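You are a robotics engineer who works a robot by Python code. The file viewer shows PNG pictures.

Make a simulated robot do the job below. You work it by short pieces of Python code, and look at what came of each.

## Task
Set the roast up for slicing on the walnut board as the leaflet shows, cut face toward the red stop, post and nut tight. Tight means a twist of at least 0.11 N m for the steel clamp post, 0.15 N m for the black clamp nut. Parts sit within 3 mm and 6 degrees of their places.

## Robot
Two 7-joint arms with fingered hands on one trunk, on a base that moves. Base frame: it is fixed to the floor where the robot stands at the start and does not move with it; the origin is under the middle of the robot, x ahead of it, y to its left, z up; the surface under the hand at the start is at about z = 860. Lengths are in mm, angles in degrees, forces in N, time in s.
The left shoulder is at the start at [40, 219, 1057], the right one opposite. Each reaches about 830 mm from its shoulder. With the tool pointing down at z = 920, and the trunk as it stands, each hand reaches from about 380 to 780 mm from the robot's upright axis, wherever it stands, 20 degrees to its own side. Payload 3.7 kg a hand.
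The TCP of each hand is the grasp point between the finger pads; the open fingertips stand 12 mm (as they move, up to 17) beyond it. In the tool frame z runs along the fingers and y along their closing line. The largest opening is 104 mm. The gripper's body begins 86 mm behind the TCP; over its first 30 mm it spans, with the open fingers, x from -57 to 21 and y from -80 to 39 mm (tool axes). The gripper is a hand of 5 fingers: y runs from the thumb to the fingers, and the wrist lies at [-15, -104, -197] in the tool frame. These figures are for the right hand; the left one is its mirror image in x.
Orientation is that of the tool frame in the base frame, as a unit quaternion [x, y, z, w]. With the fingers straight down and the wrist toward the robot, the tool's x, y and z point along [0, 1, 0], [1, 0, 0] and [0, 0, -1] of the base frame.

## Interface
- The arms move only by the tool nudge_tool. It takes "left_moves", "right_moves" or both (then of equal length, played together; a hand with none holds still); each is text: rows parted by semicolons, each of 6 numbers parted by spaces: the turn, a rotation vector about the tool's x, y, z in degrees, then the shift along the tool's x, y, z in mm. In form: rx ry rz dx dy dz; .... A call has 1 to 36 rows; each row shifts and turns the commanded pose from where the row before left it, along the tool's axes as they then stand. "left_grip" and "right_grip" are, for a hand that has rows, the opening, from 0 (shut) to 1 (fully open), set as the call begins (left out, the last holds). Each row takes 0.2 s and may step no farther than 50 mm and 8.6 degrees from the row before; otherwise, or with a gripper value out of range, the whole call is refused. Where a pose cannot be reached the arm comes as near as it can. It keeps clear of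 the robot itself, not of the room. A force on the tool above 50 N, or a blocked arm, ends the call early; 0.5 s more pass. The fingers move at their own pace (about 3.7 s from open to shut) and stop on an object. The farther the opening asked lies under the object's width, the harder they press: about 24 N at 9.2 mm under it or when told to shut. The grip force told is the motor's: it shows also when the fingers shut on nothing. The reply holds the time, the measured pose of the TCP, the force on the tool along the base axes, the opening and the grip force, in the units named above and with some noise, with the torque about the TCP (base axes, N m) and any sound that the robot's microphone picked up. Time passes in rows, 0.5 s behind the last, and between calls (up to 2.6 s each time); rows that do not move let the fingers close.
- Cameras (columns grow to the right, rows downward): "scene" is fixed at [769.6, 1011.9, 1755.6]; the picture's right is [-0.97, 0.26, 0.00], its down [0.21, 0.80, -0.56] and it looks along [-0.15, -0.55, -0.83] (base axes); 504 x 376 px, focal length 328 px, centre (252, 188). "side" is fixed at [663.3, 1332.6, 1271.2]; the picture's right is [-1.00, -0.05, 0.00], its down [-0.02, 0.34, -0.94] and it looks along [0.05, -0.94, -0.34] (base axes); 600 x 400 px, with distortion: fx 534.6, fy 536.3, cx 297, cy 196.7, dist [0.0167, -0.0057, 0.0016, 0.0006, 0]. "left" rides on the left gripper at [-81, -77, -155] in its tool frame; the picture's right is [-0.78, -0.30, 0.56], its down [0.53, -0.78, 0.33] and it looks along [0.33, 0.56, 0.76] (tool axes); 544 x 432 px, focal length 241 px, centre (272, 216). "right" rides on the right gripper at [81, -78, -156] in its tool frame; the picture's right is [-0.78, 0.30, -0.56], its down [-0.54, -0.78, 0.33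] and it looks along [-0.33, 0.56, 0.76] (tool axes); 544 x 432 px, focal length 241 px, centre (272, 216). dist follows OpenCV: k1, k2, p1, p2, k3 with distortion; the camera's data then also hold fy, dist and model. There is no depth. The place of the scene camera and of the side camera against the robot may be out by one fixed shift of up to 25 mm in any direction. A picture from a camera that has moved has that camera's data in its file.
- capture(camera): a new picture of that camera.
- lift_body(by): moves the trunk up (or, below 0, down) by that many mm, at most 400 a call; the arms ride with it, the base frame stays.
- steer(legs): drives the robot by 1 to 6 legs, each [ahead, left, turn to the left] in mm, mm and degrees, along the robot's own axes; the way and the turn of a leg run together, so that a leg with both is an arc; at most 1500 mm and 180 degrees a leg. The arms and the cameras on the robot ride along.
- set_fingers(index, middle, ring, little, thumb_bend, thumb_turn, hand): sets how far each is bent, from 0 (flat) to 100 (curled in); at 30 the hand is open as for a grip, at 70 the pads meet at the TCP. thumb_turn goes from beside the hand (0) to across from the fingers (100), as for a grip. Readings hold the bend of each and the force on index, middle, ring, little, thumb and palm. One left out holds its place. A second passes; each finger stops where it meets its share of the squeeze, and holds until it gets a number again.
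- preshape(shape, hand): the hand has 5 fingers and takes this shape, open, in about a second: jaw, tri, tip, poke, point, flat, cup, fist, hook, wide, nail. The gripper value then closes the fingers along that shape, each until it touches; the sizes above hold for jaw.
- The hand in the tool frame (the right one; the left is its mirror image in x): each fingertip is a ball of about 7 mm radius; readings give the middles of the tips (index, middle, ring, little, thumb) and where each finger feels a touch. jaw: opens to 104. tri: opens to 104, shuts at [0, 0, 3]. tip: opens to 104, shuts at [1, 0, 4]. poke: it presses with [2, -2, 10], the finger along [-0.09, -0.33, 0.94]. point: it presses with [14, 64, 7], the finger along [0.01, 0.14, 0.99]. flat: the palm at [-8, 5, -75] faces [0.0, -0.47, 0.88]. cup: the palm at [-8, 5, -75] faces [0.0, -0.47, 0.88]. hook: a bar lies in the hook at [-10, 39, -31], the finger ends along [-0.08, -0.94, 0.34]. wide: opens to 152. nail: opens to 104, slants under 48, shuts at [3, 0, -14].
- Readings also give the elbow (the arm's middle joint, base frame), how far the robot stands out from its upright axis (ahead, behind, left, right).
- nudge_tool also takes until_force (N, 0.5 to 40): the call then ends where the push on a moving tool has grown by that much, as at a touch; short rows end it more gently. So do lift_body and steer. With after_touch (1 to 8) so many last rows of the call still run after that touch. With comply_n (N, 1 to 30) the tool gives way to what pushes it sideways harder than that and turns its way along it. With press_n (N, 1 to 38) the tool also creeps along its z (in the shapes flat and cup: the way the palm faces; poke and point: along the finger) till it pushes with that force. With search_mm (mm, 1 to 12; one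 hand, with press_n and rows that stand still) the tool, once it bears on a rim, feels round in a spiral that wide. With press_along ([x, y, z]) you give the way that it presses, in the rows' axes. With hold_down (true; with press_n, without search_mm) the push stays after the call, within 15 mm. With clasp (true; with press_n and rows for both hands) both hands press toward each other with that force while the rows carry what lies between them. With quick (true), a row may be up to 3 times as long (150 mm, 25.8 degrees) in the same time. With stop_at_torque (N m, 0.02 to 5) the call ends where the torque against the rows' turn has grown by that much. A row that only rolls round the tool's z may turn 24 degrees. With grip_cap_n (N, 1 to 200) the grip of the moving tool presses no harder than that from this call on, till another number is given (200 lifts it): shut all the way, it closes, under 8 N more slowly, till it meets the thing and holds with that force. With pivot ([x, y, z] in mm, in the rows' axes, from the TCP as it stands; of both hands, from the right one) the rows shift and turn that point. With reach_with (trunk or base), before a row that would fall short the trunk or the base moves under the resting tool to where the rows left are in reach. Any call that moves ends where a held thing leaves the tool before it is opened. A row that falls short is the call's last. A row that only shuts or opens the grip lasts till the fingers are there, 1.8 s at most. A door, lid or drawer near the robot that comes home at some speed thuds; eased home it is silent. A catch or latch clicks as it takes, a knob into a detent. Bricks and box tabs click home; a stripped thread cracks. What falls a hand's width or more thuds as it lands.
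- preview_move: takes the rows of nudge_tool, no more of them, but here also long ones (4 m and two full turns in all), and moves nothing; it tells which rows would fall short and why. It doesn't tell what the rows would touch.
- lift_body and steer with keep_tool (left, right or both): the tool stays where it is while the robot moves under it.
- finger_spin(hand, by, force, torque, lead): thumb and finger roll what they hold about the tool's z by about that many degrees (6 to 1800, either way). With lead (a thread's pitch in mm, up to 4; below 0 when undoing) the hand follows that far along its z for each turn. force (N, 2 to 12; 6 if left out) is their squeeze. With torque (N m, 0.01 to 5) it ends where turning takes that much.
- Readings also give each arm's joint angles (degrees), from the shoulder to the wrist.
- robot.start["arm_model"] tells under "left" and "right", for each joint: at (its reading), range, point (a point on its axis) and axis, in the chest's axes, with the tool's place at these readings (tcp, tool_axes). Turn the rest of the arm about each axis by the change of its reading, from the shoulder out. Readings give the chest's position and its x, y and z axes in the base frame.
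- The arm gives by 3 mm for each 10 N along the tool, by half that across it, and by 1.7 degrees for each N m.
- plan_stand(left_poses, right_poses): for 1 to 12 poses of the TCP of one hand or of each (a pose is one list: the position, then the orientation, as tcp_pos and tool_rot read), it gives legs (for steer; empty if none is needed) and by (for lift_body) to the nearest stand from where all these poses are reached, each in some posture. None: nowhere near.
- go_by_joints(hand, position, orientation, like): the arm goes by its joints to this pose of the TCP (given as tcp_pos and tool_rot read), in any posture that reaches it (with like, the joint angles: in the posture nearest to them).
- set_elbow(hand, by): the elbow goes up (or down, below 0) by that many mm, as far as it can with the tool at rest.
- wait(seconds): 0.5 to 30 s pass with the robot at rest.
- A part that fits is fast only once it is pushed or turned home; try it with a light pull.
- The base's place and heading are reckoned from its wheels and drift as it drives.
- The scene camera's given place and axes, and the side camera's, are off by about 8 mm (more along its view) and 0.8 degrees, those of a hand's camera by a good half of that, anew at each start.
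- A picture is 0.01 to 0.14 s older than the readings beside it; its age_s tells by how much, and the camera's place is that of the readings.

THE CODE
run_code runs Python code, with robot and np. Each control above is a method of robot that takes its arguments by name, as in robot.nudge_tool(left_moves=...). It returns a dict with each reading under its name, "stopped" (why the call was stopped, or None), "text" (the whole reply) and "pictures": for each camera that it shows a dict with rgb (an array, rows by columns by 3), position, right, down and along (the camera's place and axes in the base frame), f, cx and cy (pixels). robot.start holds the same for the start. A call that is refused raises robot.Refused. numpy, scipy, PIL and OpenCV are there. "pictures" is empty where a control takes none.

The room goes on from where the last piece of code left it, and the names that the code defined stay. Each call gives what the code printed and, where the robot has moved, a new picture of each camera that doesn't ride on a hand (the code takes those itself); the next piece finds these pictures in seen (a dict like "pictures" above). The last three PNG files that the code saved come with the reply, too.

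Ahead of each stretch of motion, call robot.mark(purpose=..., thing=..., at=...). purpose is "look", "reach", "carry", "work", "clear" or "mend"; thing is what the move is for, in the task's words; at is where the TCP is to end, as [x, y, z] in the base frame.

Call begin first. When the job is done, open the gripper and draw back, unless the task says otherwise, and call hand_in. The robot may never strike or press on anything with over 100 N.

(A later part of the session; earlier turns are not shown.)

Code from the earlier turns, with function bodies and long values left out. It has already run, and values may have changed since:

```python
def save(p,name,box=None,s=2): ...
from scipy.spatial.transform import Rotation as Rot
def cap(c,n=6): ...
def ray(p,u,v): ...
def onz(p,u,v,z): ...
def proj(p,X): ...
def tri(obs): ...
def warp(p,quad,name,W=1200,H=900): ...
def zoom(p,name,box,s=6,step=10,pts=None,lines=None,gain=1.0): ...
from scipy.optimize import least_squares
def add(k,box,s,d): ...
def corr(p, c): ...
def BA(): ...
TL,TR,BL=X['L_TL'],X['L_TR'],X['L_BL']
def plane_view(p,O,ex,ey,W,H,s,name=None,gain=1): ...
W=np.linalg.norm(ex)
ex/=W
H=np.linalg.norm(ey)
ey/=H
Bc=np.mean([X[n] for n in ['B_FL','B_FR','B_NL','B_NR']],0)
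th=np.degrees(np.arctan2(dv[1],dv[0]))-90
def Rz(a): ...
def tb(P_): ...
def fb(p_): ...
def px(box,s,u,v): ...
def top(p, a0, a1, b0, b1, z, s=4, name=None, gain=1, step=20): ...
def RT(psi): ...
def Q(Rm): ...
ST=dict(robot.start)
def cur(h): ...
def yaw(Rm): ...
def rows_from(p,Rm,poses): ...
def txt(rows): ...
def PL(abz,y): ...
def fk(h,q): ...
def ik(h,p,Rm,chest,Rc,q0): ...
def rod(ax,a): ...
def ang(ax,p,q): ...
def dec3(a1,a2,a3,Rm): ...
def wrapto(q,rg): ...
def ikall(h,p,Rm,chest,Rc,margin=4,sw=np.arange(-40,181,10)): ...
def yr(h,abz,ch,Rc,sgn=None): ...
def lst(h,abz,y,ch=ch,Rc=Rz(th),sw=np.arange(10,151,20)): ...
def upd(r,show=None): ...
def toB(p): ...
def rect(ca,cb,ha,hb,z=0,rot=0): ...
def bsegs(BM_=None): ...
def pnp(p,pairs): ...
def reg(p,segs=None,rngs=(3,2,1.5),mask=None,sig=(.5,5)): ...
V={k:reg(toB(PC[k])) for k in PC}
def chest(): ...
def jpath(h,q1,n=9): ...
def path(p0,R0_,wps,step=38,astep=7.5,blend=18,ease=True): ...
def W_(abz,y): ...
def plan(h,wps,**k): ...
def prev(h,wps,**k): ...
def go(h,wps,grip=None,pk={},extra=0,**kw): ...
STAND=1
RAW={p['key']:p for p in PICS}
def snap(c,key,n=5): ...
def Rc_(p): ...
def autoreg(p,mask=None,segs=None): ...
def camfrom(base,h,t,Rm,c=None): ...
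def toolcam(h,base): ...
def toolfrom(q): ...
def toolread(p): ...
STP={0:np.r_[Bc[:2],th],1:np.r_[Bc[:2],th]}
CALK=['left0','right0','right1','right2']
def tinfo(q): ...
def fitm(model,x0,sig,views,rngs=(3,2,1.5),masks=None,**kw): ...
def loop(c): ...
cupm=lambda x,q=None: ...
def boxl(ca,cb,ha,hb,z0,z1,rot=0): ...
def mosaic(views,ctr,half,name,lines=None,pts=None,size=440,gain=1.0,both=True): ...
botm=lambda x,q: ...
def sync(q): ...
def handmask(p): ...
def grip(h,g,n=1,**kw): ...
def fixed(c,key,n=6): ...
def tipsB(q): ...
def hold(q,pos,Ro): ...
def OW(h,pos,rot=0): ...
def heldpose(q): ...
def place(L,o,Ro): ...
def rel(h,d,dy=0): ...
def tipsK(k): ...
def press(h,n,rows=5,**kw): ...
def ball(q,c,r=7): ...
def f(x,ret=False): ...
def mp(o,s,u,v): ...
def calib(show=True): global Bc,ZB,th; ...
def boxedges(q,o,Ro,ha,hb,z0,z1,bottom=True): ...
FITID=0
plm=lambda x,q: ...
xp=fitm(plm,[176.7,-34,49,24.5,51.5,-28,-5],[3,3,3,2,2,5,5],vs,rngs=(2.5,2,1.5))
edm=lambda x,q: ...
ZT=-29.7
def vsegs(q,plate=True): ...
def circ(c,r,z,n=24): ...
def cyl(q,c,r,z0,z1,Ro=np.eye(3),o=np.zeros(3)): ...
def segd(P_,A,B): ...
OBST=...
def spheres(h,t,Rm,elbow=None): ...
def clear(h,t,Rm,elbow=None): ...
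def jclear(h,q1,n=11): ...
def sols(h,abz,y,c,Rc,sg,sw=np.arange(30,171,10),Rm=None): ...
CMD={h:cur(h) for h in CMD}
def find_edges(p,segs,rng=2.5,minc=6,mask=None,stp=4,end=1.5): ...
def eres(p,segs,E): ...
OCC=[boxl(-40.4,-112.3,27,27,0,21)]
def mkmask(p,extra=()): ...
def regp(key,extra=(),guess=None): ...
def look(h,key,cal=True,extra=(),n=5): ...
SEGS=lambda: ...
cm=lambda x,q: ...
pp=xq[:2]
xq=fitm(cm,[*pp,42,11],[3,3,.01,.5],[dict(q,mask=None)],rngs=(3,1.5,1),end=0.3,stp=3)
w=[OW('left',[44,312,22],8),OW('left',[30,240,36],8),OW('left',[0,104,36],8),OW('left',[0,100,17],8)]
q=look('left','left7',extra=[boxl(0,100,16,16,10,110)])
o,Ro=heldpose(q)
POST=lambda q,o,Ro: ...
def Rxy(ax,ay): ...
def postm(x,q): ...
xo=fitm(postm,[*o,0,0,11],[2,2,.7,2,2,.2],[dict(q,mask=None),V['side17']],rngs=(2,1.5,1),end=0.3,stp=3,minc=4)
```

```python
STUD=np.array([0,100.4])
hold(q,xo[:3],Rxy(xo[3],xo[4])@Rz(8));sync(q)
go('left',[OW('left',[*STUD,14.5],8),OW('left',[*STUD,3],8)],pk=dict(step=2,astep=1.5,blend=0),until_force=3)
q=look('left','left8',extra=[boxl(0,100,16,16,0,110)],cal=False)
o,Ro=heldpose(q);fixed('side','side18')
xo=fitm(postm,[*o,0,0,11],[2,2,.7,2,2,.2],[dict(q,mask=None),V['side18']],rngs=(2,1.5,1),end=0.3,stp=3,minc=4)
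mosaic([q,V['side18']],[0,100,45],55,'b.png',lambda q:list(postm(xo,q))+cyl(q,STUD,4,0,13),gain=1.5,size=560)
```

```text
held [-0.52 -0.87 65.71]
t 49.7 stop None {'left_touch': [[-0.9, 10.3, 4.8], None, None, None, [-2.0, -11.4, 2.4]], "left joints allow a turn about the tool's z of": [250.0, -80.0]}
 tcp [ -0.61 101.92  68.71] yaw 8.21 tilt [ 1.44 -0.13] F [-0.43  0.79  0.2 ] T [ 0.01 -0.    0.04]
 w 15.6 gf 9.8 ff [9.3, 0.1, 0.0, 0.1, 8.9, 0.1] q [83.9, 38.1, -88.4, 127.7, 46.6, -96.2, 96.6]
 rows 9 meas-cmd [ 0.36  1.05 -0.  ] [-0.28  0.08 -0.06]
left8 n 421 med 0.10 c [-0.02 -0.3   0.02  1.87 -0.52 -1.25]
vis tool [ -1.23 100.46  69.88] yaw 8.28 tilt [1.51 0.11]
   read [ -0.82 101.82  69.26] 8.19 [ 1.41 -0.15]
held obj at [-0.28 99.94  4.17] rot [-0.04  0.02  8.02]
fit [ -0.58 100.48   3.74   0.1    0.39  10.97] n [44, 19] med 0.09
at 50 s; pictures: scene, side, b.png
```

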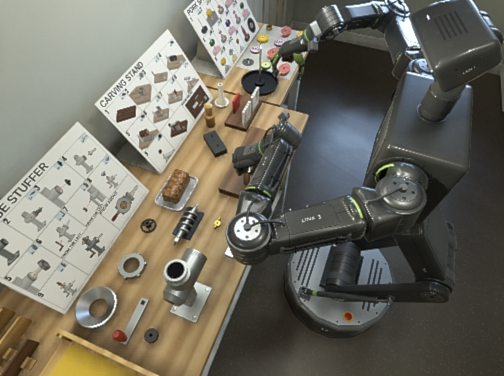

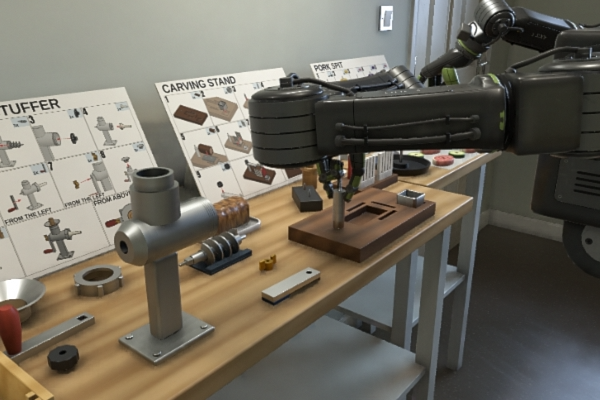

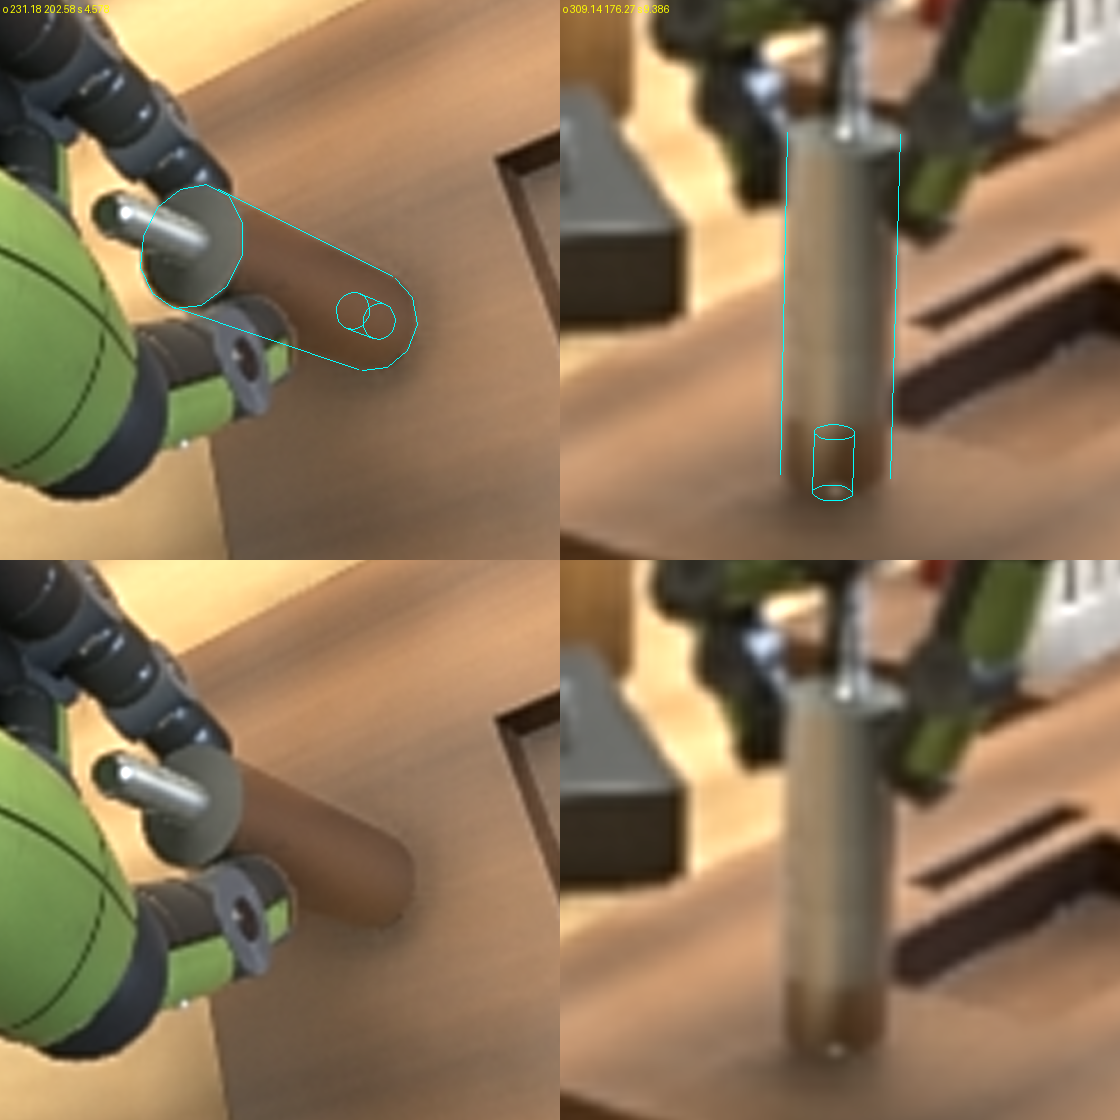

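```python
robot.mark(purpose='work',thing='steel clamp post',at=list(fb([0,100.4,66])))
r=upd(robot.finger_spin(hand='left',by=1080,force=8,torque=0.15,lead=2),'left');CMD['left']=cur('left');print(ST['left_fingertips'])
q=look('left','left9',extra=[boxl(0,100,16,16,0,110)],cal=False);fixed('side','side19')
xo=fitm(postm,[*STUD,1,0,0,11],[2,2,3,2,2,.1],[dict(q,mask=None),V['side19']],rngs=(3,2,1.5,1),end=0.3,stp=3,minc=4)
mosaic([q,V['side19']],[0,100,45],55,'b.png',lambda q:POST(q,np.r_[STUD,0],np.eye(3)),gain=1.5,size=560)
```

```text
t 114.6 stop the grip shut on nothing {'left_mean force': [2.83, -0.66, 0.19], 'left_touch': [None, None, None, None, [-4.2, -9.5, -1.0]], 'right_mean force': [-0.16, 0.15, -0.17], 'fingers rolled': 983.0, 'strokes': 26}
 tcp [ 15.07 101.66  68.21] yaw -59.30 tilt [ 1.94 -0.25] F [1.2  1.08 1.1 ] T [-0.04  0.04  0.  ]
 w 0.1 gf 1.4 ff [0.0, 0.0, 0.0, 0.1, 2.0, 0.0] q [82.2, 52.0, -84.8, 115.4, 79.5, -53.3, 6.6]
[[-1.7, 3.2, 3.7], [9.1, -3.9, -48.0], [24.4, -6.7, -56.8], [37.1, -8.0, -62.2], [2.2, -10.3, 3.0]]
left9 n 280 med 0.15 c [ 0.13 -0.03  0.23 -0.63  0.8  -0.01]
vis tool [ 16.06 101.61  69.3 ] yaw -59.55 tilt [ 2.11 -0.22]
   read [ 15.31 101.16  68.96] -59.31 [ 1.99 -0.25]
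fit [ -1.76 101.19   3.61   0.14  -0.5   10.74] n [48, 20] med 0.08
at 115 s; pictures: scene, side, b.png
```

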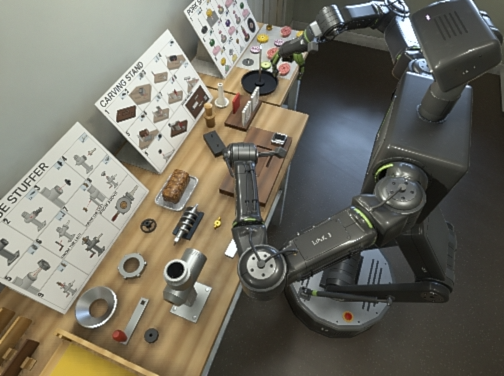

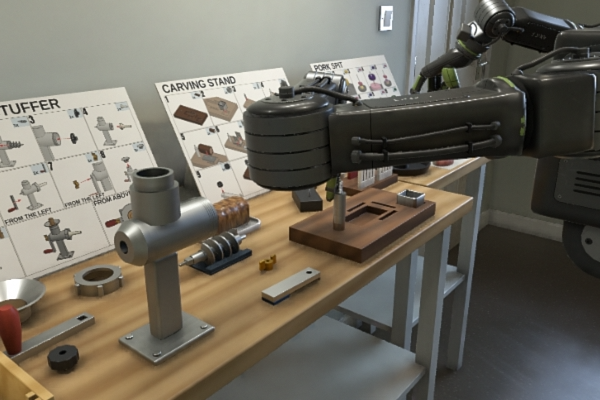

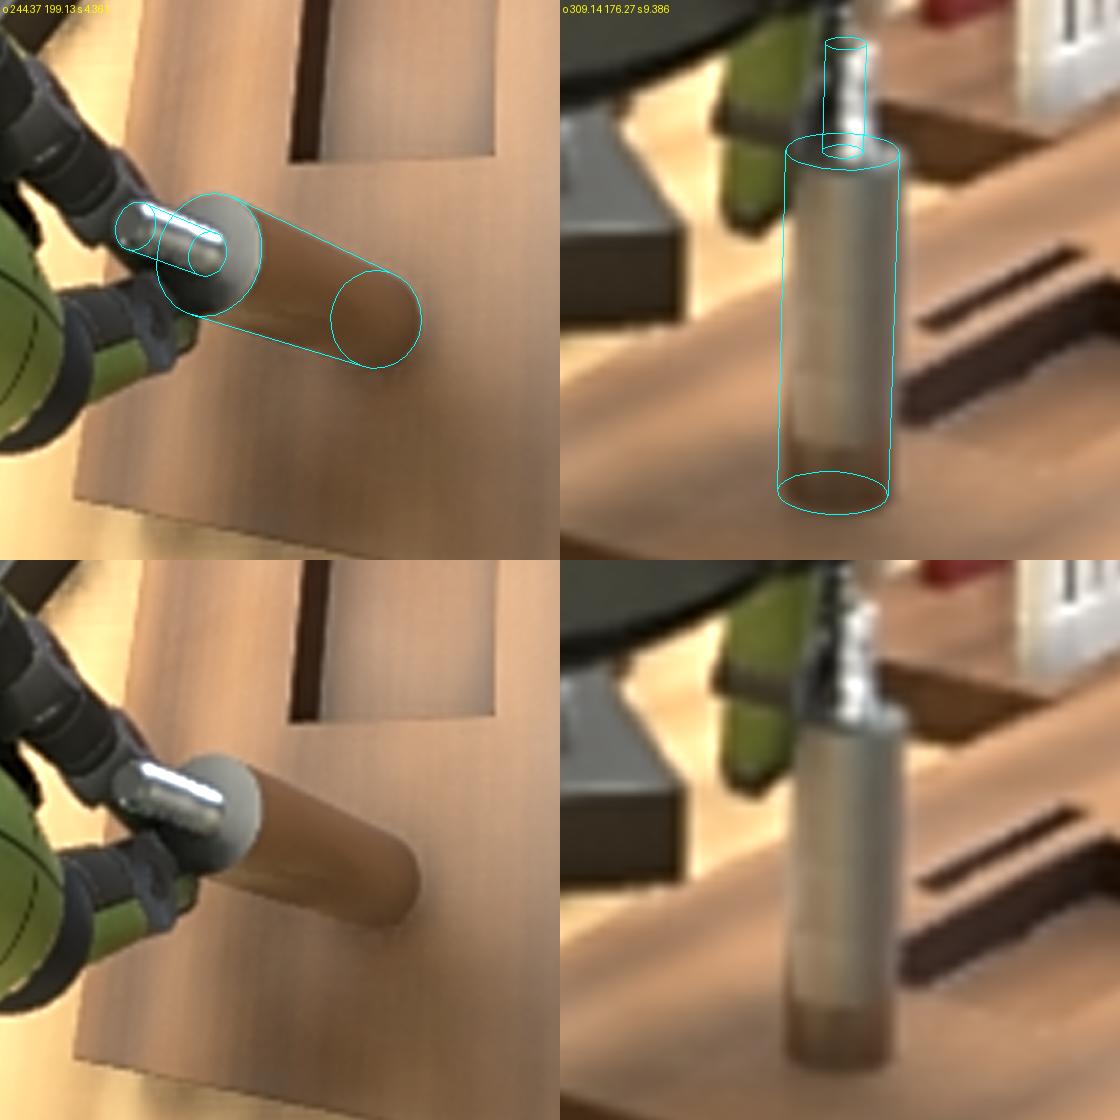

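```python
print(r['text'][:400])
def bshift(views):
    base=bsegs()
    return fitm(lambda x,q:base@Rz(x[2]).T+[x[0],x[1],0],[0,0,0],[5,5,3],views,rngs=(2.5,1.5,1))
bshift([V['side18']]);bshift([V['side19']]);bshift([fixed('scene','scene19')])
p=snap('right','right14');qq=dict(V['right13'],rgb=p['rgb']);bshift([V['right13']]);bshift([qq])
d=np.abs(V['side19']['rgb']-V['side18']['rgb'])*4
save(np.clip(d,0,255),'a.png',(270,160,470,280),5)
zoom(q,'b.png',(0,0,544,432),2,step=40,lines=list(SEGS()))
```

```text
time: 114.6
left_tcp_pos: [636.5, 406.7, 956.5]
left_tool_rot: [0.999, -0.037, 0.013, 0.011]
left_contact_force: [1.6, 0.2, 1.1]
left_mean force: [2.83, -0.66, 0.19]
left_torque: [-0.01, 0.05, 0.0]
left_grip_width: 0.1
left_grasp_force: 1.4
left_shape: tip
left_bend: [70.0, 94.0, 95.0, 96.0, 69.0, 100.0]
left_finger forces: [0.0, 0.0, 0.0, 0.1, 2.0, 0.0]
left_fingertips: [[-1.7, 3.2, 3.7], [9.1, -
fit [-0.38 -0.02 -0.03] n [125] med 0.11
fit [-1.51  0.33  0.38] n [125] med 0.10
fit [-1.03  0.24  0.42] n [65] med 0.10
fit [-0.02  0.    0.01] n [181] med 0.09
fit [-1.97  2.2   0.4 ] n [174] med 0.08
at 115 s; pictures: a.png, b.png
```

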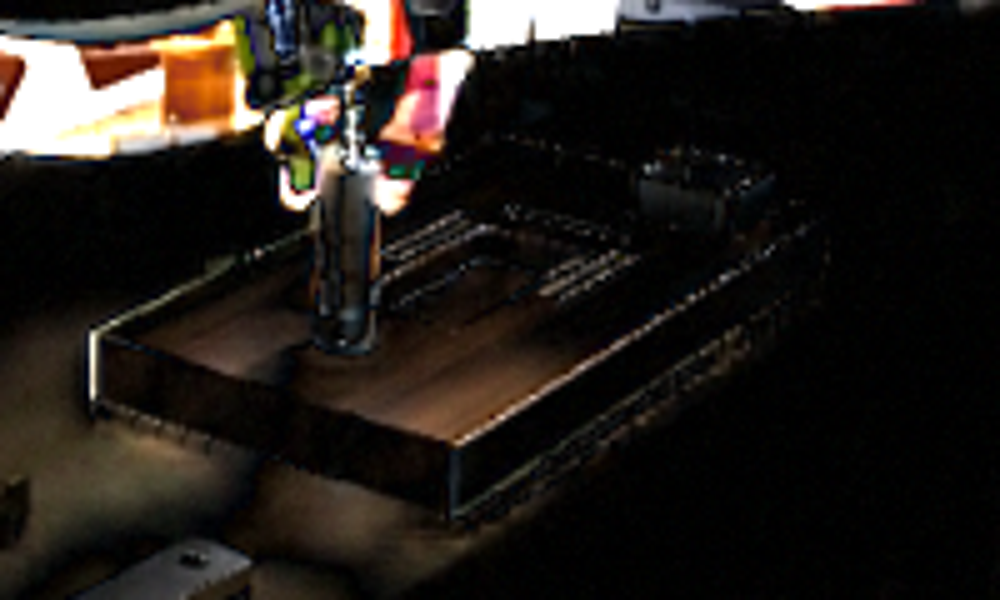

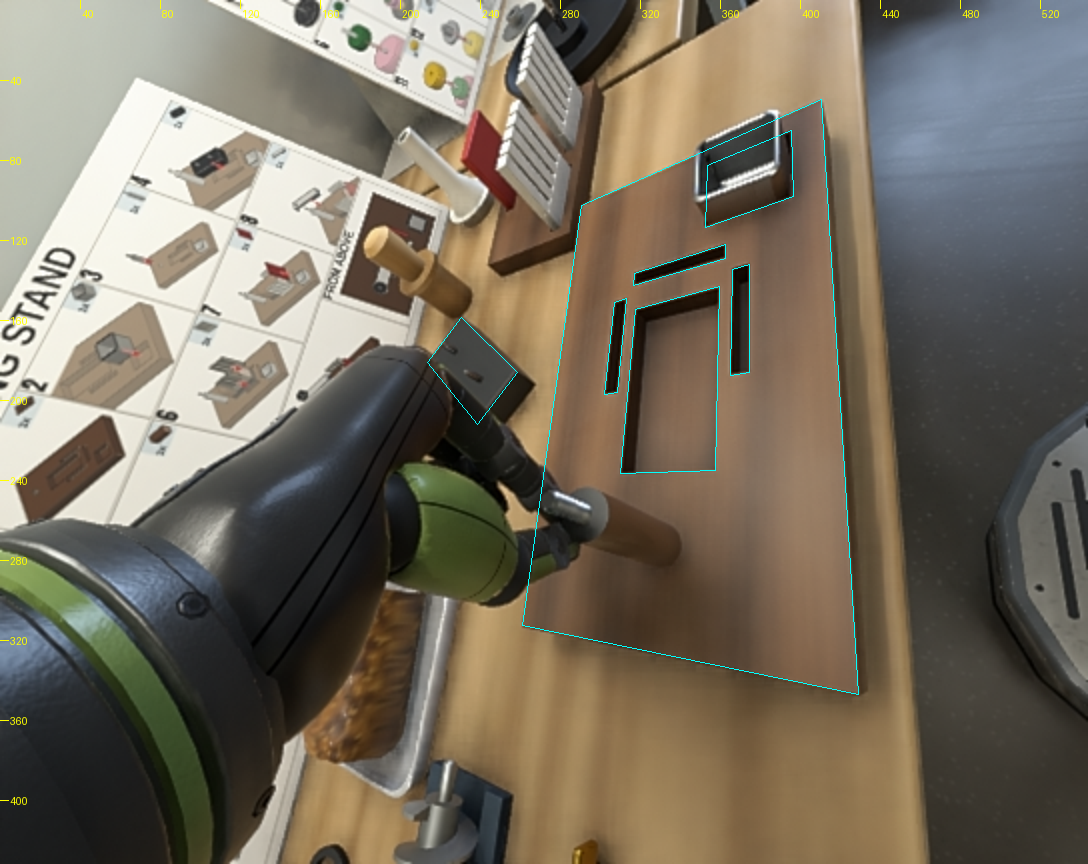

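```python
FIX={c:dict(V[c+'0']) for c in('side','scene')}
def fixed(c,key,n=6):
    p=cap(c,n);q=dict(FIX[c]);q['rgb']=p['rgb'];V[key]=q;return q
def xform(q,x):
    q=dict(q);Rb=Rz(x[2]).T;q['position']=Rb@(q['position']-[x[0],x[1],0])
    for k in('right','down','along'): q[k]=Rb@q[k]
    return q
VOLD={k:V[k] for k in V}   # older pictures, kept in the present board frame for loose parts
def reboard(x):
    global Bc,th,STAND,xp
    for c in FIX: FIX[c]=xform(FIX[c],x)
    for k in VOLD: VOLD[k]=xform(VOLD[k],x)
    Bc=fb([x[0],x[1],0]);th=th+x[2];STAND+=1;STP[STAND]=np.r_[Bc[:2],th]
    xp=xp.copy();xp[:2]=(Rz(x[2]).T@[xp[0]-x[0],xp[1]-x[1],0])[:2];xp[2]-=x[2]
reboard([-1.2,0.3,0.4]);RAW['left9']['stand']=STAND
q=regp('left9',[boxl(0,100,16,16,0,110)]);CALK.append('left9');calib(False);sync(q)
xo=fitm(postm,[*STUD,0,0,0,11],[2,2,.01,2,2,.1],[dict(q,mask=None),fixed('side','side19')],rngs=(3,2,1.5,1),end=0.3,stp=3,minc=4)
robot.mark(purpose='mend',thing='steel clamp post',at=list(fb([0,100.4,64])))
upd(robot.preshape(shape='tri',hand='left'),'left')
go('left',[W_([0.8,100.4,64],5)],grip=0.36,pk=dict(step=20,astep=7))
print(ST['left_fingertips'])
q=look('left','left10',extra=[boxl(0,100,16,16,0,110)])
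mosaic([q,fixed('side','side20')],[0,100,45],55,'b.png',lambda q:POST(q,np.r_[STUD,0],np.eye(3))+[ball(q,tipsB(V['left10'])[i]) for i in(0,1,4)],gain=1.5,size=560)
```

```text
left9 n 279 med 0.14 c [-0.06 -0.25 -0.04  1.52  0.45 -1.18]
vis tool [ 15.99 101.64  69.21] yaw -59.56 tilt [ 2.2  -0.25]
   read [ 17.21 100.74  68.96] -59.71 [ 1.99 -0.26]
L [  0.25  -0.51   0.35  -0.86  -0.04 -10.26] R [-0.21  0.27 -0.38  1.41 -1.95 -7.68] z 888.25 {0: array([561.98, 330.35, -35.6 ]), 1: array([566.24, 332.16, -34.99]), 2: array([564.69, 332.3 , -34.7 ])}
fit [ -0.07 100.74  -0.     0.28  -0.13  10.95] n [48, 20] med 0.10
t 115.5 stop None {}
 tcp [ 15.9  101.25  67.85] yaw -59.68 tilt [ 1.93 -0.26] F [0.13 0.34 0.6 ] T [ 0.02  0.   -0.01]
 w 98.7 gf 0.1 ff [0.1, 0.0, 0.1, 0.1, 0.0, 0.1] q [82.1, 52.0, -84.8, 115.3, 79.4, -53.2, 6.6]
t 118.3 stop None {"left joints allow a turn about the tool's z of": [250.0, -80.0]}
 tcp [ 1.12 99.41 62.55] yaw 4.85 tilt [0. 0.] F [ 0.18  0.61 -0.2 ] T [0.   0.   0.01]
 w 37.5 gf 0.0 ff [0.1, 0.0, 0.0, 0.0, 0.0, 0.0] q [79.6, 38.3, -84.5, 126.8, 45.7, -95.9, 91.1]
 rows 11 meas-cmd [ 0.32 -0.99 -1.45] [ 0.    0.   -0.15]
[[-9.6, 25.3, 3.5], [9.7, 25.5, 3.6], [25.5, -7.4, -54.8], [37.2, -8.8, -61.9], [-0.1, -27.2, 3.1]]
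left10 n 423 med 0.11 c [-0.18 -0.06  0.16  1.94 -0.79 -1.48]
vis tool [ 0.41 97.94 63.79] yaw 4.84 tilt [-0.16  0.17]
   read [ 1.48 99.91 63.46] 4.84 [ 0.02 -0.01]
at 118 s; pictures: scene, side, b.png
```

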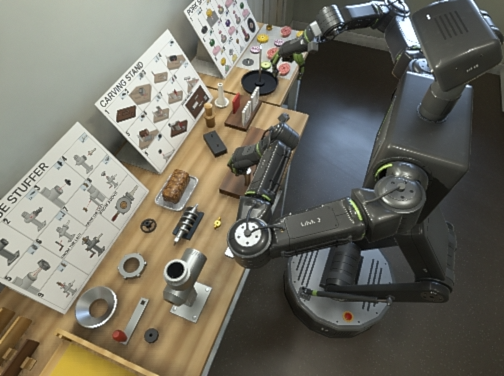

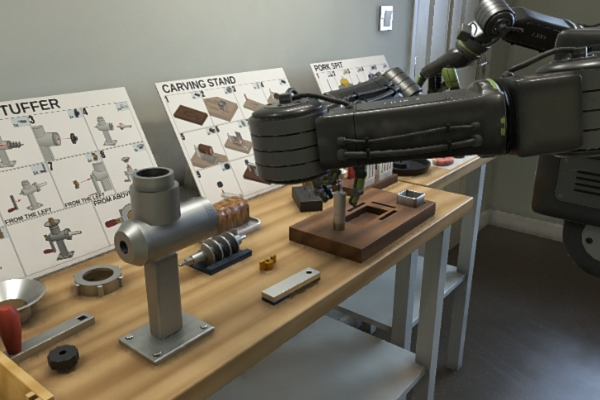

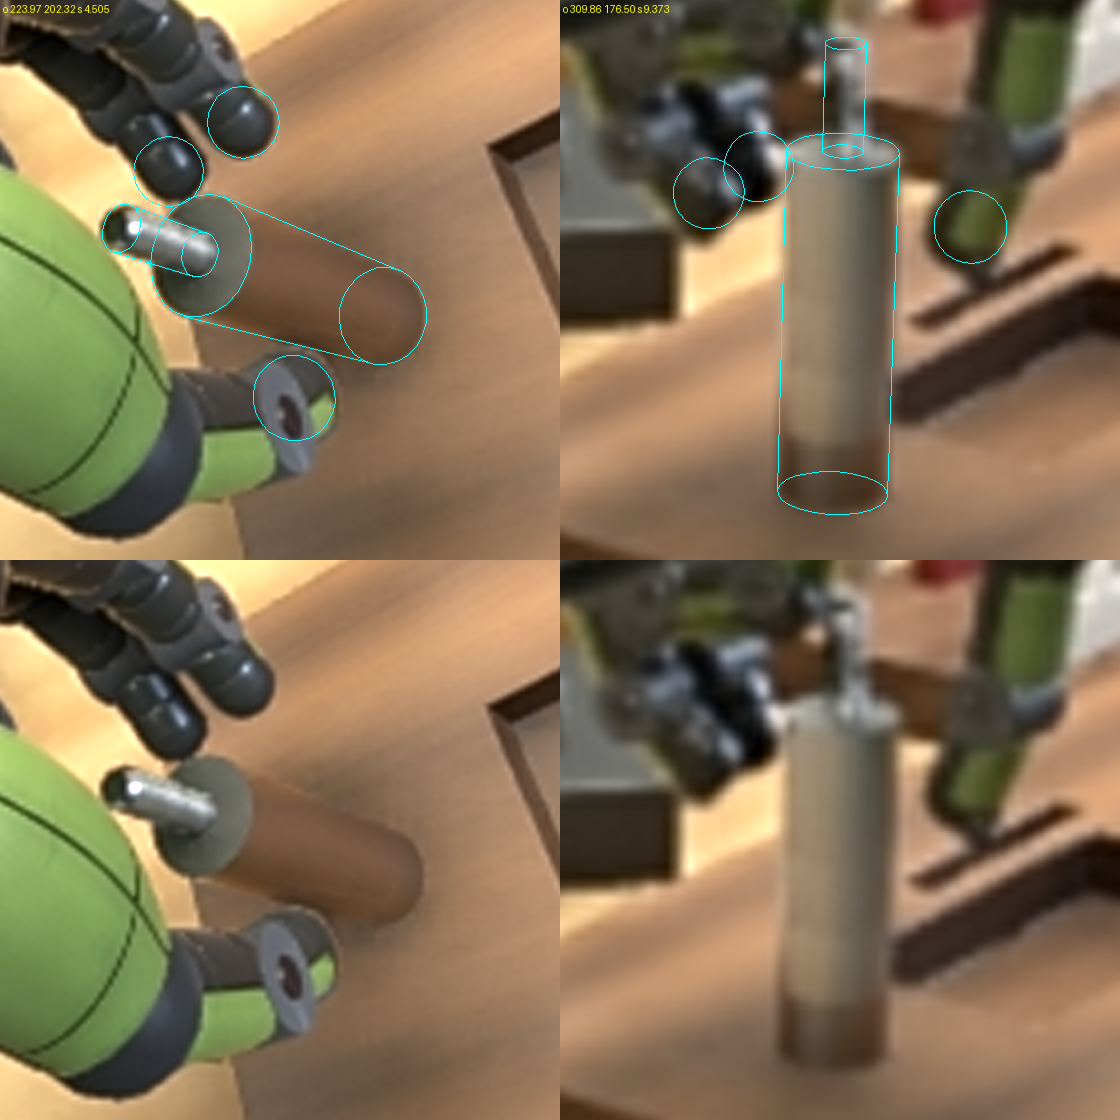

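```python
STUD=np.array([0,100.6]);sync(q)
go('left',[W_([0.8,100.5,64],4.85)],grip=0.0,grip_cap_n=20,extra=4)
print(ST['left_fingertips'])
q=look('left','left11',extra=[boxl(0,100,20,20,0,110)],cal=False)
t,Rm=toolfrom(q);piv=Rm.T@(np.r_[STUD,t[2]]-t);print('pivot',piv)
mosaic([q,fixed('side','side21')],[0,100,45],55,'b.png',lambda q:POST(q,np.r_[STUD,0],np.eye(3)),gain=1.5,size=560,both=False)
```

```text
t 119.8 stop None {'left_mean force': [0.6, -0.33, 0.18], 'left_touch': [[-5.9, 5.9, 3.8], [6.4, 6.3, 4.6], None, None, [0.3, -13.4, 3.4]], 'right_mean force': [0.25, 0.07, 0.34], "left joints allow a turn about the tool's z of": [250.0, -110.0]}
 tcp [  1.69 101.75  62.25] yaw 4.85 tilt [0.05 0.1 ] F [ 1.2  -0.15  0.8 ] T [-0.02 -0.05  0.01]
 w 13.2 gf 14.3 ff [5.8, 4.6, 0.0, 0.0, 8.6, 0.0] q [79.6, 38.7, -84.5, 126.9, 45.6, -95.7, 90.8]
 rows 5 meas-cmd [ 0.89  1.25 -1.75] [ 0.1  -0.05  0.  ]
[[-8.5, 10.0, 3.6], [9.2, 10.5, 4.7], [25.3, -7.5, -56.7], [36.1, -7.8, -64.1], [-0.1, -19.1, 3.3]]
left11 n 427 med 0.11 c [ 0.   -0.27  0.1   2.01 -1.   -0.88]
vis tool [  1.7  100.22  63.75] yaw 4.86 tilt [0.18 0.33]
   read [  1.58 101.85  63.36] 4.84 [0.09 0.06]
pivot [ 0.52 -1.66 -0.  ]
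at 120 s; pictures: scene, side, b.png
```

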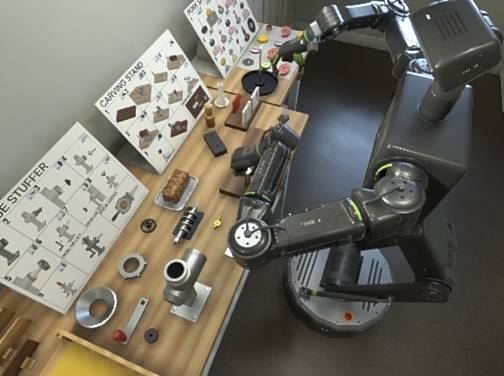

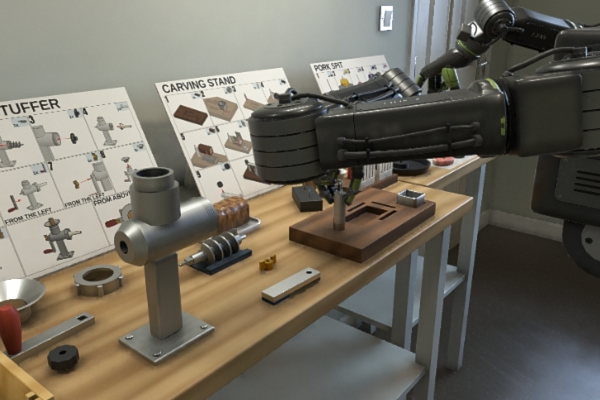

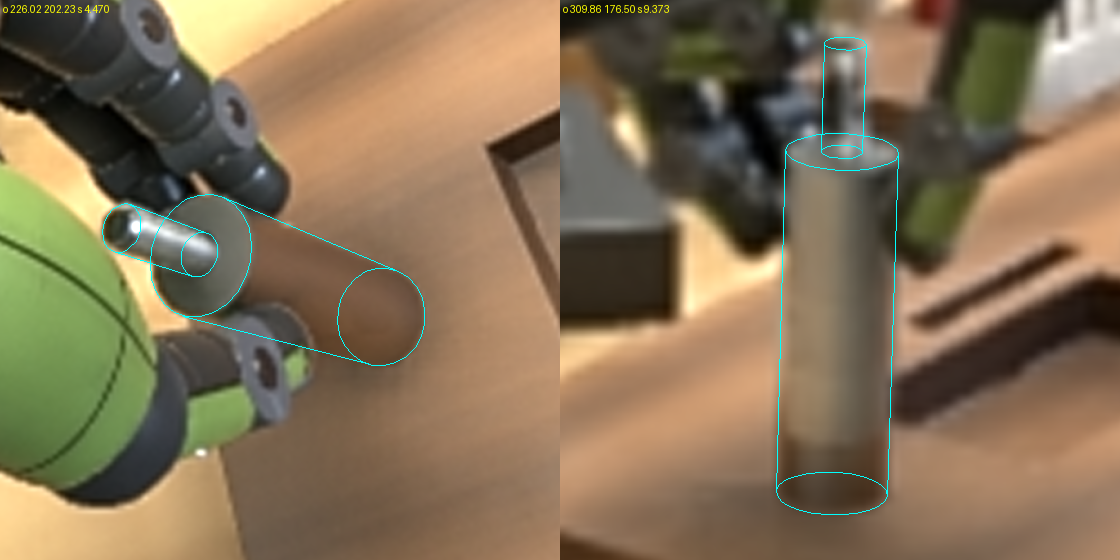

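```python
robot.mark(purpose='work',thing='steel clamp post',at=list(fb([0,100.6,64])))
r=upd(robot.nudge_tool(left_moves='; '.join(['0 0 2.5 0 0 0']*24),pivot=[0.4,-1.7,0],stop_at_torque=0.16),'left');CMD['left']=cur('left');print(ST['left_fingertips'])
q=look('left','left12',extra=[boxl(0,100,20,20,0,110)],cal=False)
mosaic([q,fixed('side','side22')],[0,100,45],55,'b.png',lambda q:POST(q,np.r_[STUD,0],np.eye(3)),gain=1.5,size=560,both=False)
bshift([V['side21']]);bshift([V['side22']])
```

```text
t 122.6 stop stopped in row 6 (left hand): the torque grew by the amount asked; the commanded pose is now the measured one {'left_touch': [[-7.9, 5.2, 3.9], [5.9, 6.1, 6.8], None, None, [-2.2, -13.3, 2.9]], "left joints allow a turn about the tool's z of": [230.0, -100.0], 'stopped in row 6 (left hand)': 'the torque grew by the amount asked; the commanded pose is now the measured one'}
 tcp [  1.33 101.75  62.55] yaw -8.02 tilt [0.38 0.17] F [ 1.97  0.15 -0.5 ] T [ 0.04 -0.03  0.14]
 w 9.0 gf 19.6 ff [10.4, 12.6, 0.0, 0.0, 18.8, 0.0] q [79.4, 43.4, -84.1, 128.0, 46.4, -85.7, 78.1]
[[-10.7, 9.0, 3.6], [9.9, 7.8, 4.9], [24.9, -4.7, -65.7], [38.4, -5.4, -71.0], [-2.6, -17.6, 3.6]]
left12 n 400 med 0.10 c [-0.03 -0.08  0.1   0.84 -0.24 -0.48]
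vis tool [  1.19 100.58  63.89] yaw -7.95 tilt [0.36 0.27]
   read [  1.61 101.15  63.76] -7.92 [0.36 0.14]
fit [-0.39  0.07 -0.04] n [125] med 0.10
fit [-0.34  0.06 -0.01] n [124] med 0.10
at 123 s; pictures: scene, side, b.png
```

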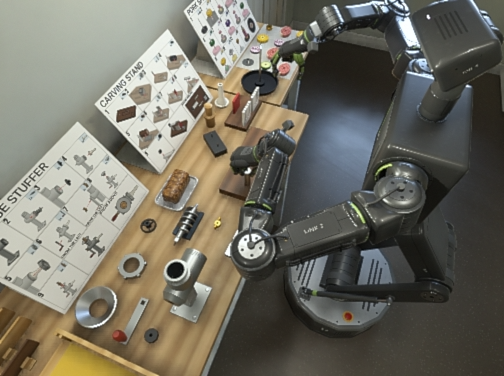

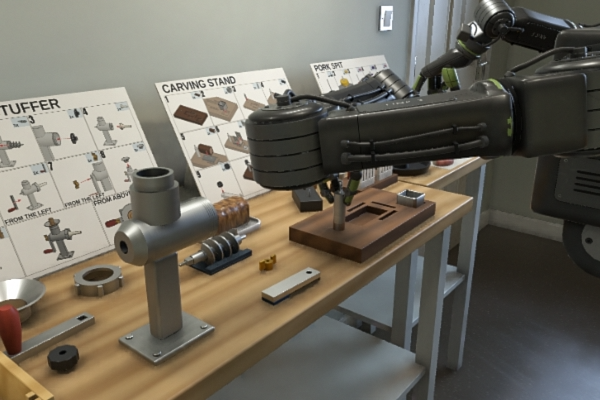

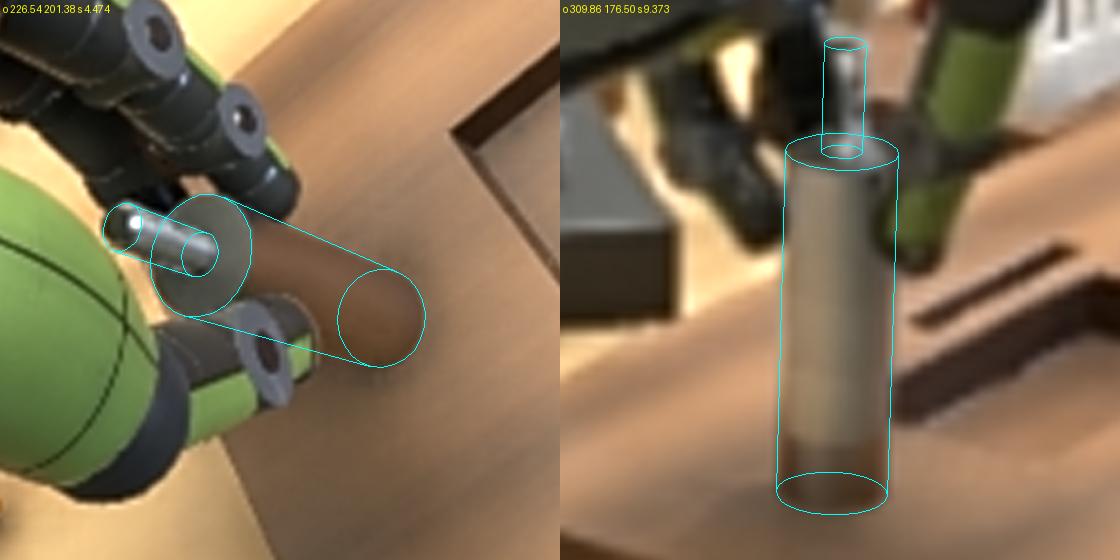

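```python
OCC.append(boxl(0,100.6,13,13,0,96));OBST['post']=([0,100.6,0],[0,100.6,85],11)
sync(q);print(xp)
w=[W_([1,100.6,125],-5),W_([90,40,125],25),W_([xp[0],xp[1],75],xp[2]),W_([xp[0],xp[1],42],xp[2])]
r=prev('left',w,step=32,blend=10)
if 'every row' in r['text']:
    robot.mark(purpose='clear',thing='steel clamp post',at=list(w[0][0]))
    grip('left',0.36)
    robot.mark(purpose='reach',thing='black spike plate',at=list(fb([xp[0],xp[1],-6])))
    go('left',w,grip=0.70,pk=dict(step=32,blend=10))
    q=look('left','left13')
    x2=fitm(plm,xp,[3,3,3,.1,.1,.1,.1],[q],rngs=(4,2,1.5))
    zoom(q,'a.png',(0,0,544,432),2,step=40,lines=list(SEGS()))
```

```text
[178.14 -34.99  49.16  24.94  51.75 -29.13  -5.04]
every row is in reach
t 124.1 stop None {'left_mean force': [0.14, -0.34, 0.16], 'right_mean force': [-0.03, -0.1, -0.11], "left joints allow a turn about the tool's z of": [230.0, -100.0]}
 tcp [  1.46 102.08  62.65] yaw -8.17 tilt [0.22 0.13] F [ 0.39 -0.22 -0.4 ] T [-0.03  0.01 -0.03]
 w 38.2 gf 0.0 ff [0.0, 0.0, 0.0, 0.0, 0.1, 0.0] q [79.4, 43.5, -84.0, 127.9, 46.6, -85.4, 77.6]
 tips [[-8.9, 26.2, 4.5], [9.2, 26.3, 4.4], [24.7, -5.9, -56.3], [36.8, -8.5, -62.4], [0.2, -27.0, 2.8]]
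t 127.6 stop None {"left joints allow a turn about the tool's z of": [140.0, -10.0]}
 tcp [178.69 -33.92  41.65] yaw 48.91 tilt [-0.15 -0.57] F [ 0.01 -0.36  0.5 ] T [ 0.   -0.02  0.04]
 w 73.6 gf 0.1 ff [0.0, 0.1, 0.1, 0.0, 0.1, 0.0] q [83.9, -13.0, -88.3, 39.1, 48.2, -95.1, 102.2]
 rows 13 meas-cmd [ 0.55  1.07 -0.35] [-0.57  0.15 -0.25]
left13 n 131 med 0.07 c [-0.8  -0.03  0.22  1.31 -2.05  5.65]
vis tool [178.92 -31.96  37.2 ] yaw 49.16 tilt [-0.84 -0.79]
   read [178.61 -34.29  41.95] 48.87 [-0.11 -0.53]
fit [178.42 -34.64  49.55  24.36  51.75 -29.19  -4.97] n [70] med 0.08
at 128 s; pictures: scene, side, a.png
```

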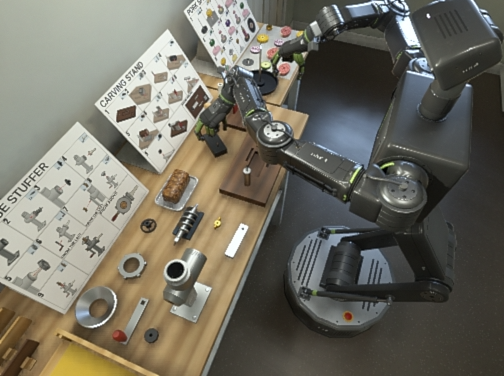

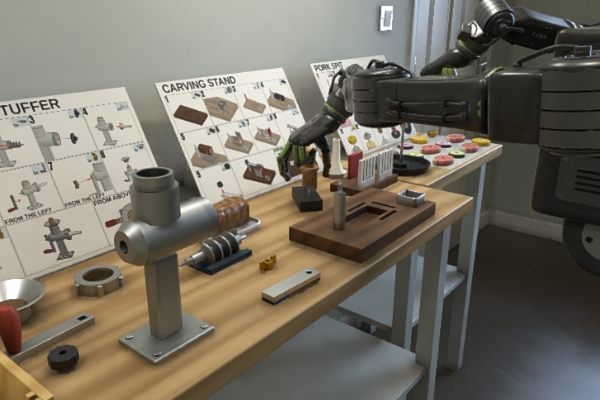

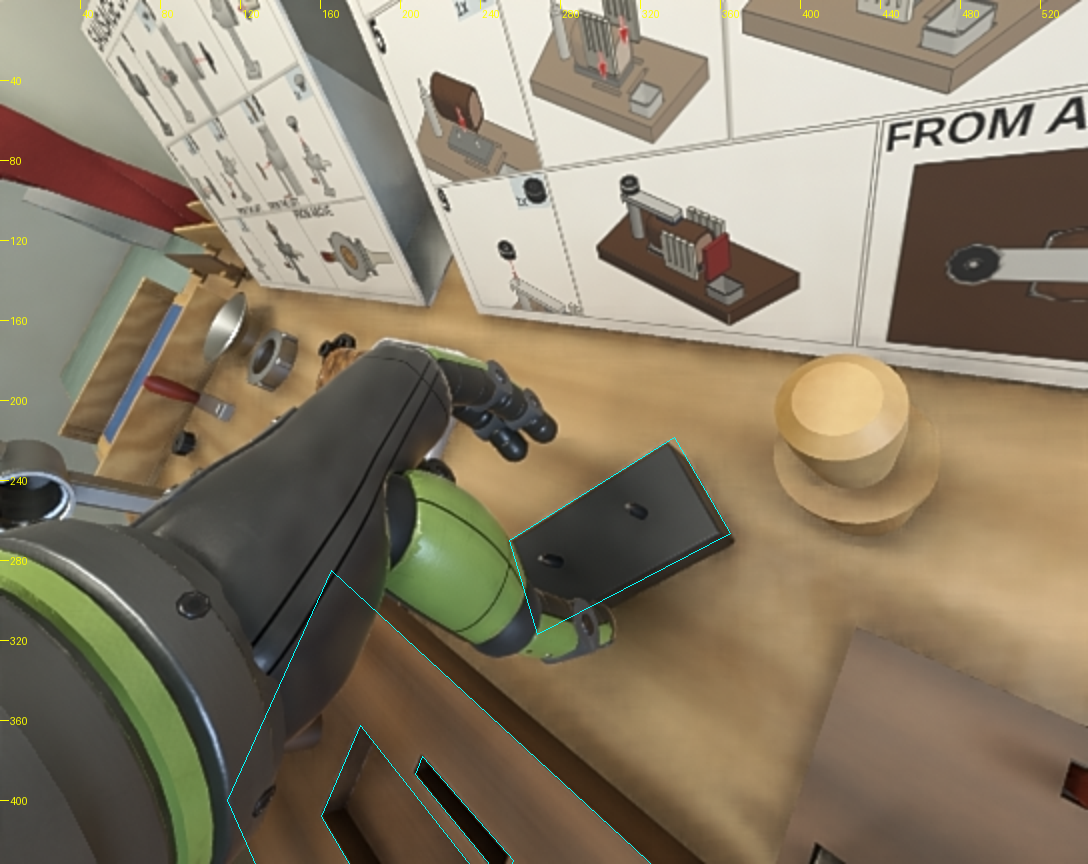

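```python
def rob(e): return np.sign(e)*np.sqrt(np.log1p(e*e))
def reg(p,segs=None,rngs=(3,2,1.5),mask=None,sig=(.5,5)):
    segs=bsegs() if segs is None else segs;c=np.zeros(6)
    for rg in rngs:
        E=find_edges(corr(p,c),segs,rg,mask=mask);sc=0.25 if rg<=2 else rg/3
        s=least_squares(lambda c:np.r_[rob(eres(corr(p,c),segs,E)/sc)*0.4,c/np.repeat(sig,3)],c);c=s.x
    q=corr(p,c);q['E']=E;e=eres(q,segs,E)
    q['info']='n %d med %.2f c %s'%(len(E),np.median(abs(e)) if len(e) else -1,c)
    return q
def fitm(model,x0,sig,views,rngs=(3,2,1.5),**kw):
    global FITID;FITID+=1
    x0=np.array(x0,float);x=x0.copy()
    for rg in rngs:
        Es=[find_edges(q,model(x,q),rg,mask=q.get('mask'),**kw) for q in views];sc=0.25 if rg<=2 else rg/3
        s=least_squares(lambda x:np.concatenate([rob(eres(q,model(x,q),E)/sc)*.6 for q,E in zip(views,Es)]+[(x-x0)/np.array(sig)]),x);x=s.x
    print('fit',x,'n',[len(E) for E in Es],'med %.2f'%(np.median(abs(np.concatenate([eres(q,model(x,q),E) for q,E in zip(views,Es)])))))
    return x
SEGS=lambda:bsegs()
q=regp('left13')
x2=fitm(plm,xp,[3,3,3,.2,.2,.2,.2],[q],rngs=(3,2,1.5))
mosaic([q],[*xp[:2],-10],70,'a.png',lambda q:plm(x2,q),size=600,gain=1.6)
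plane_view(q,(Rz(0.4).T@(Rz(STP[0][2]).T@(TL+ey*185-np.r_[566.36,330.44,880.48]))),Rz(-35.27).T@ex,Rz(-35.27).T@ey,W-30,H-185,3.6,'b.png')
```

```text
left13 n 102 med 0.07 c [ 0.   -0.02 -0.08  1.38 -0.58  0.5 ]
vis tool [179.73 -34.82  41.  ] yaw 48.93 tilt [-0.06 -0.52]
   read [178.61 -34.29  41.95] 48.87 [-0.11 -0.53]
fit [177.78 -33.45  49.45  24.84  51.75 -29.21  -4.95] n [75] med 0.14
at 128 s; pictures: a.png, b.png
```

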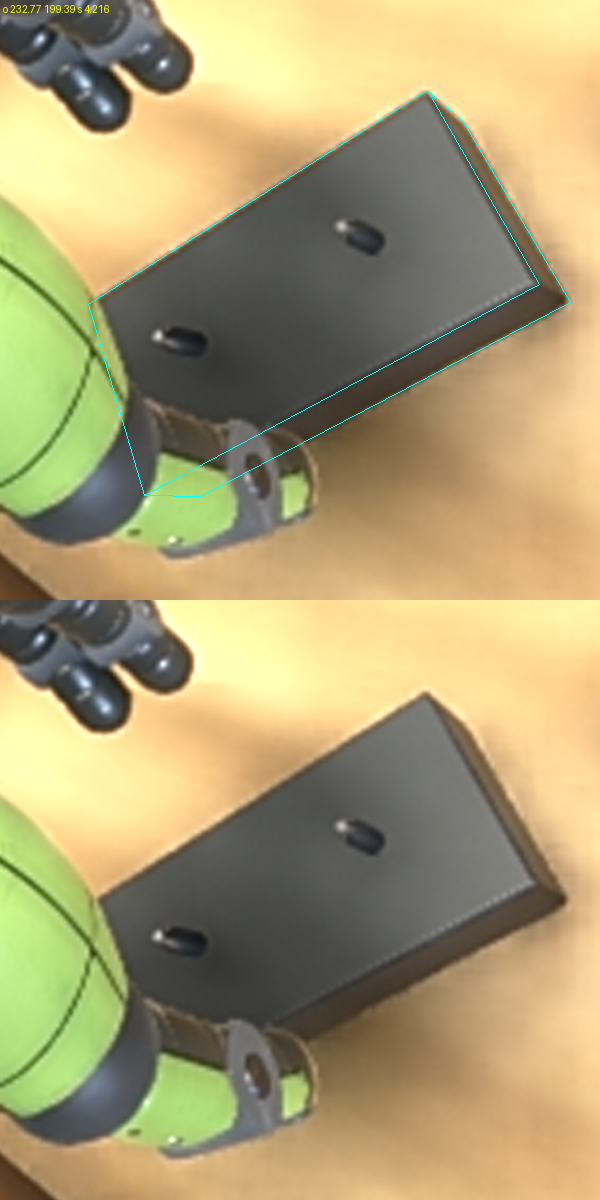

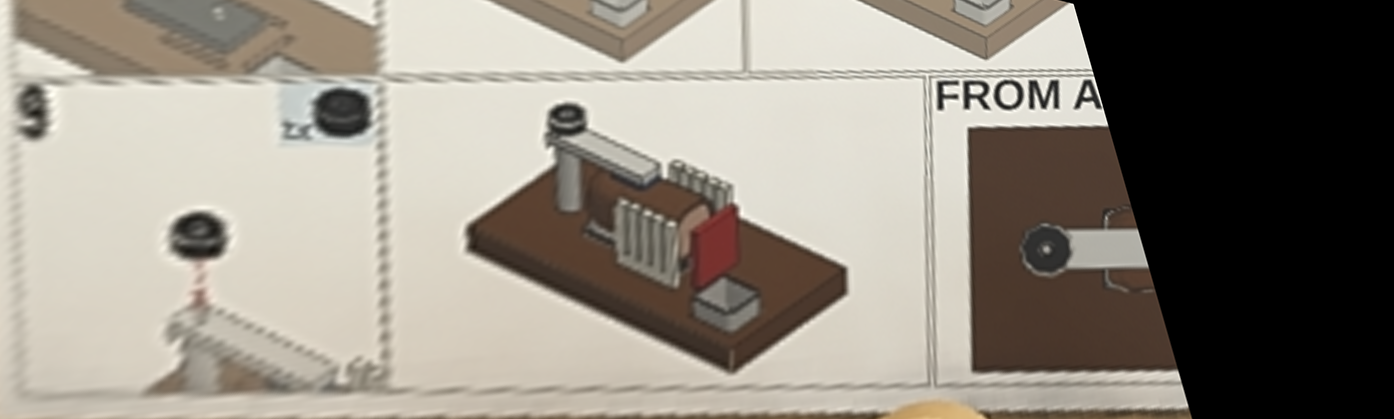

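```python
for uv in [(370,241),(194,342)]:
    print(Rz(x2[2]).T@(onz(q,*mp((232.77,199.39),4.216,*uv),-5)-[x2[0],x2[1],0]))
for uv,uv2 in [((341,226),(1213-880,184)),((159,336),(1064-880,95))]:
    x,e=tri([(q,*mp((232.77,199.39),4.216,*uv)),(VOLD['right3'],*mp((175.36,-7.36),3.602,*uv2))]);print(Rz(x2[2]).T@(x-[x2[0],x2[1],-5]),e)
sync(q);g=x2[:2]+(Rz(x2[2])@[1.2,0,0])[:2]
go('left',[W_([*g,15],x2[2]),W_([*g,-6.5],x2[2])],pk=dict(step=18,blend=4))
q=look('left','left14',cal=False)
x3=fitm(plm,x2,[3,3,3,.2,.2,.2,.2],[q],rngs=(3,2,1.5))
mosaic([q,fixed('side','side23')],[*xp[:2],-10],70,'a.png',lambda q:list(plm(x3,q))+[ball(q,tipsB(V['left14'])[i]) for i in(0,1,4)],size=600,gain=1.6)
```

```text
[  0.85 -24.13  -5.  ]
[ 1.37 26.08 -5.  ]
[ -0.75 -25.7   17.44] [array([1.1, 0.3]), array([-0.3, -1. ])]
[-0.65 24.16 17.32] [array([0.7, 0.2]), array([-0.3, -0.9])]
t 128.7 stop None {"left joints allow a turn about the tool's z of": [140.0, 0.0]}
 tcp [177.63 -30.64  -6.55] yaw 49.40 tilt [0.01 0.23] F [ 0.16  0.11 -0.3 ] T [-0.03 -0.01  0.02]
 w 73.6 gf 0.1 ff [0.0, 0.0, 0.0, 0.0, 0.0, 0.0] q [79.0, -14.5, -89.9, 35.4, 45.1, -91.3, 103.5]
 rows 4 meas-cmd [-0.93  1.9  -0.05] [ 0.23 -0.01 -0.05]
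left14 n 57 med 0.05 c [-0.01  0.03 -0.08  1.54  0.53  0.52]
vis tool [178.46 -31.8   -7.3 ] yaw 49.42 tilt [0.09 0.24]
   read [178.27 -30.78  -5.78] 49.36 [0.04 0.28]
fit [177.32 -33.78  49.28  24.7   51.75 -29.33  -4.84] n [75] med 0.11
at 129 s; pictures: scene, side, a.png
```

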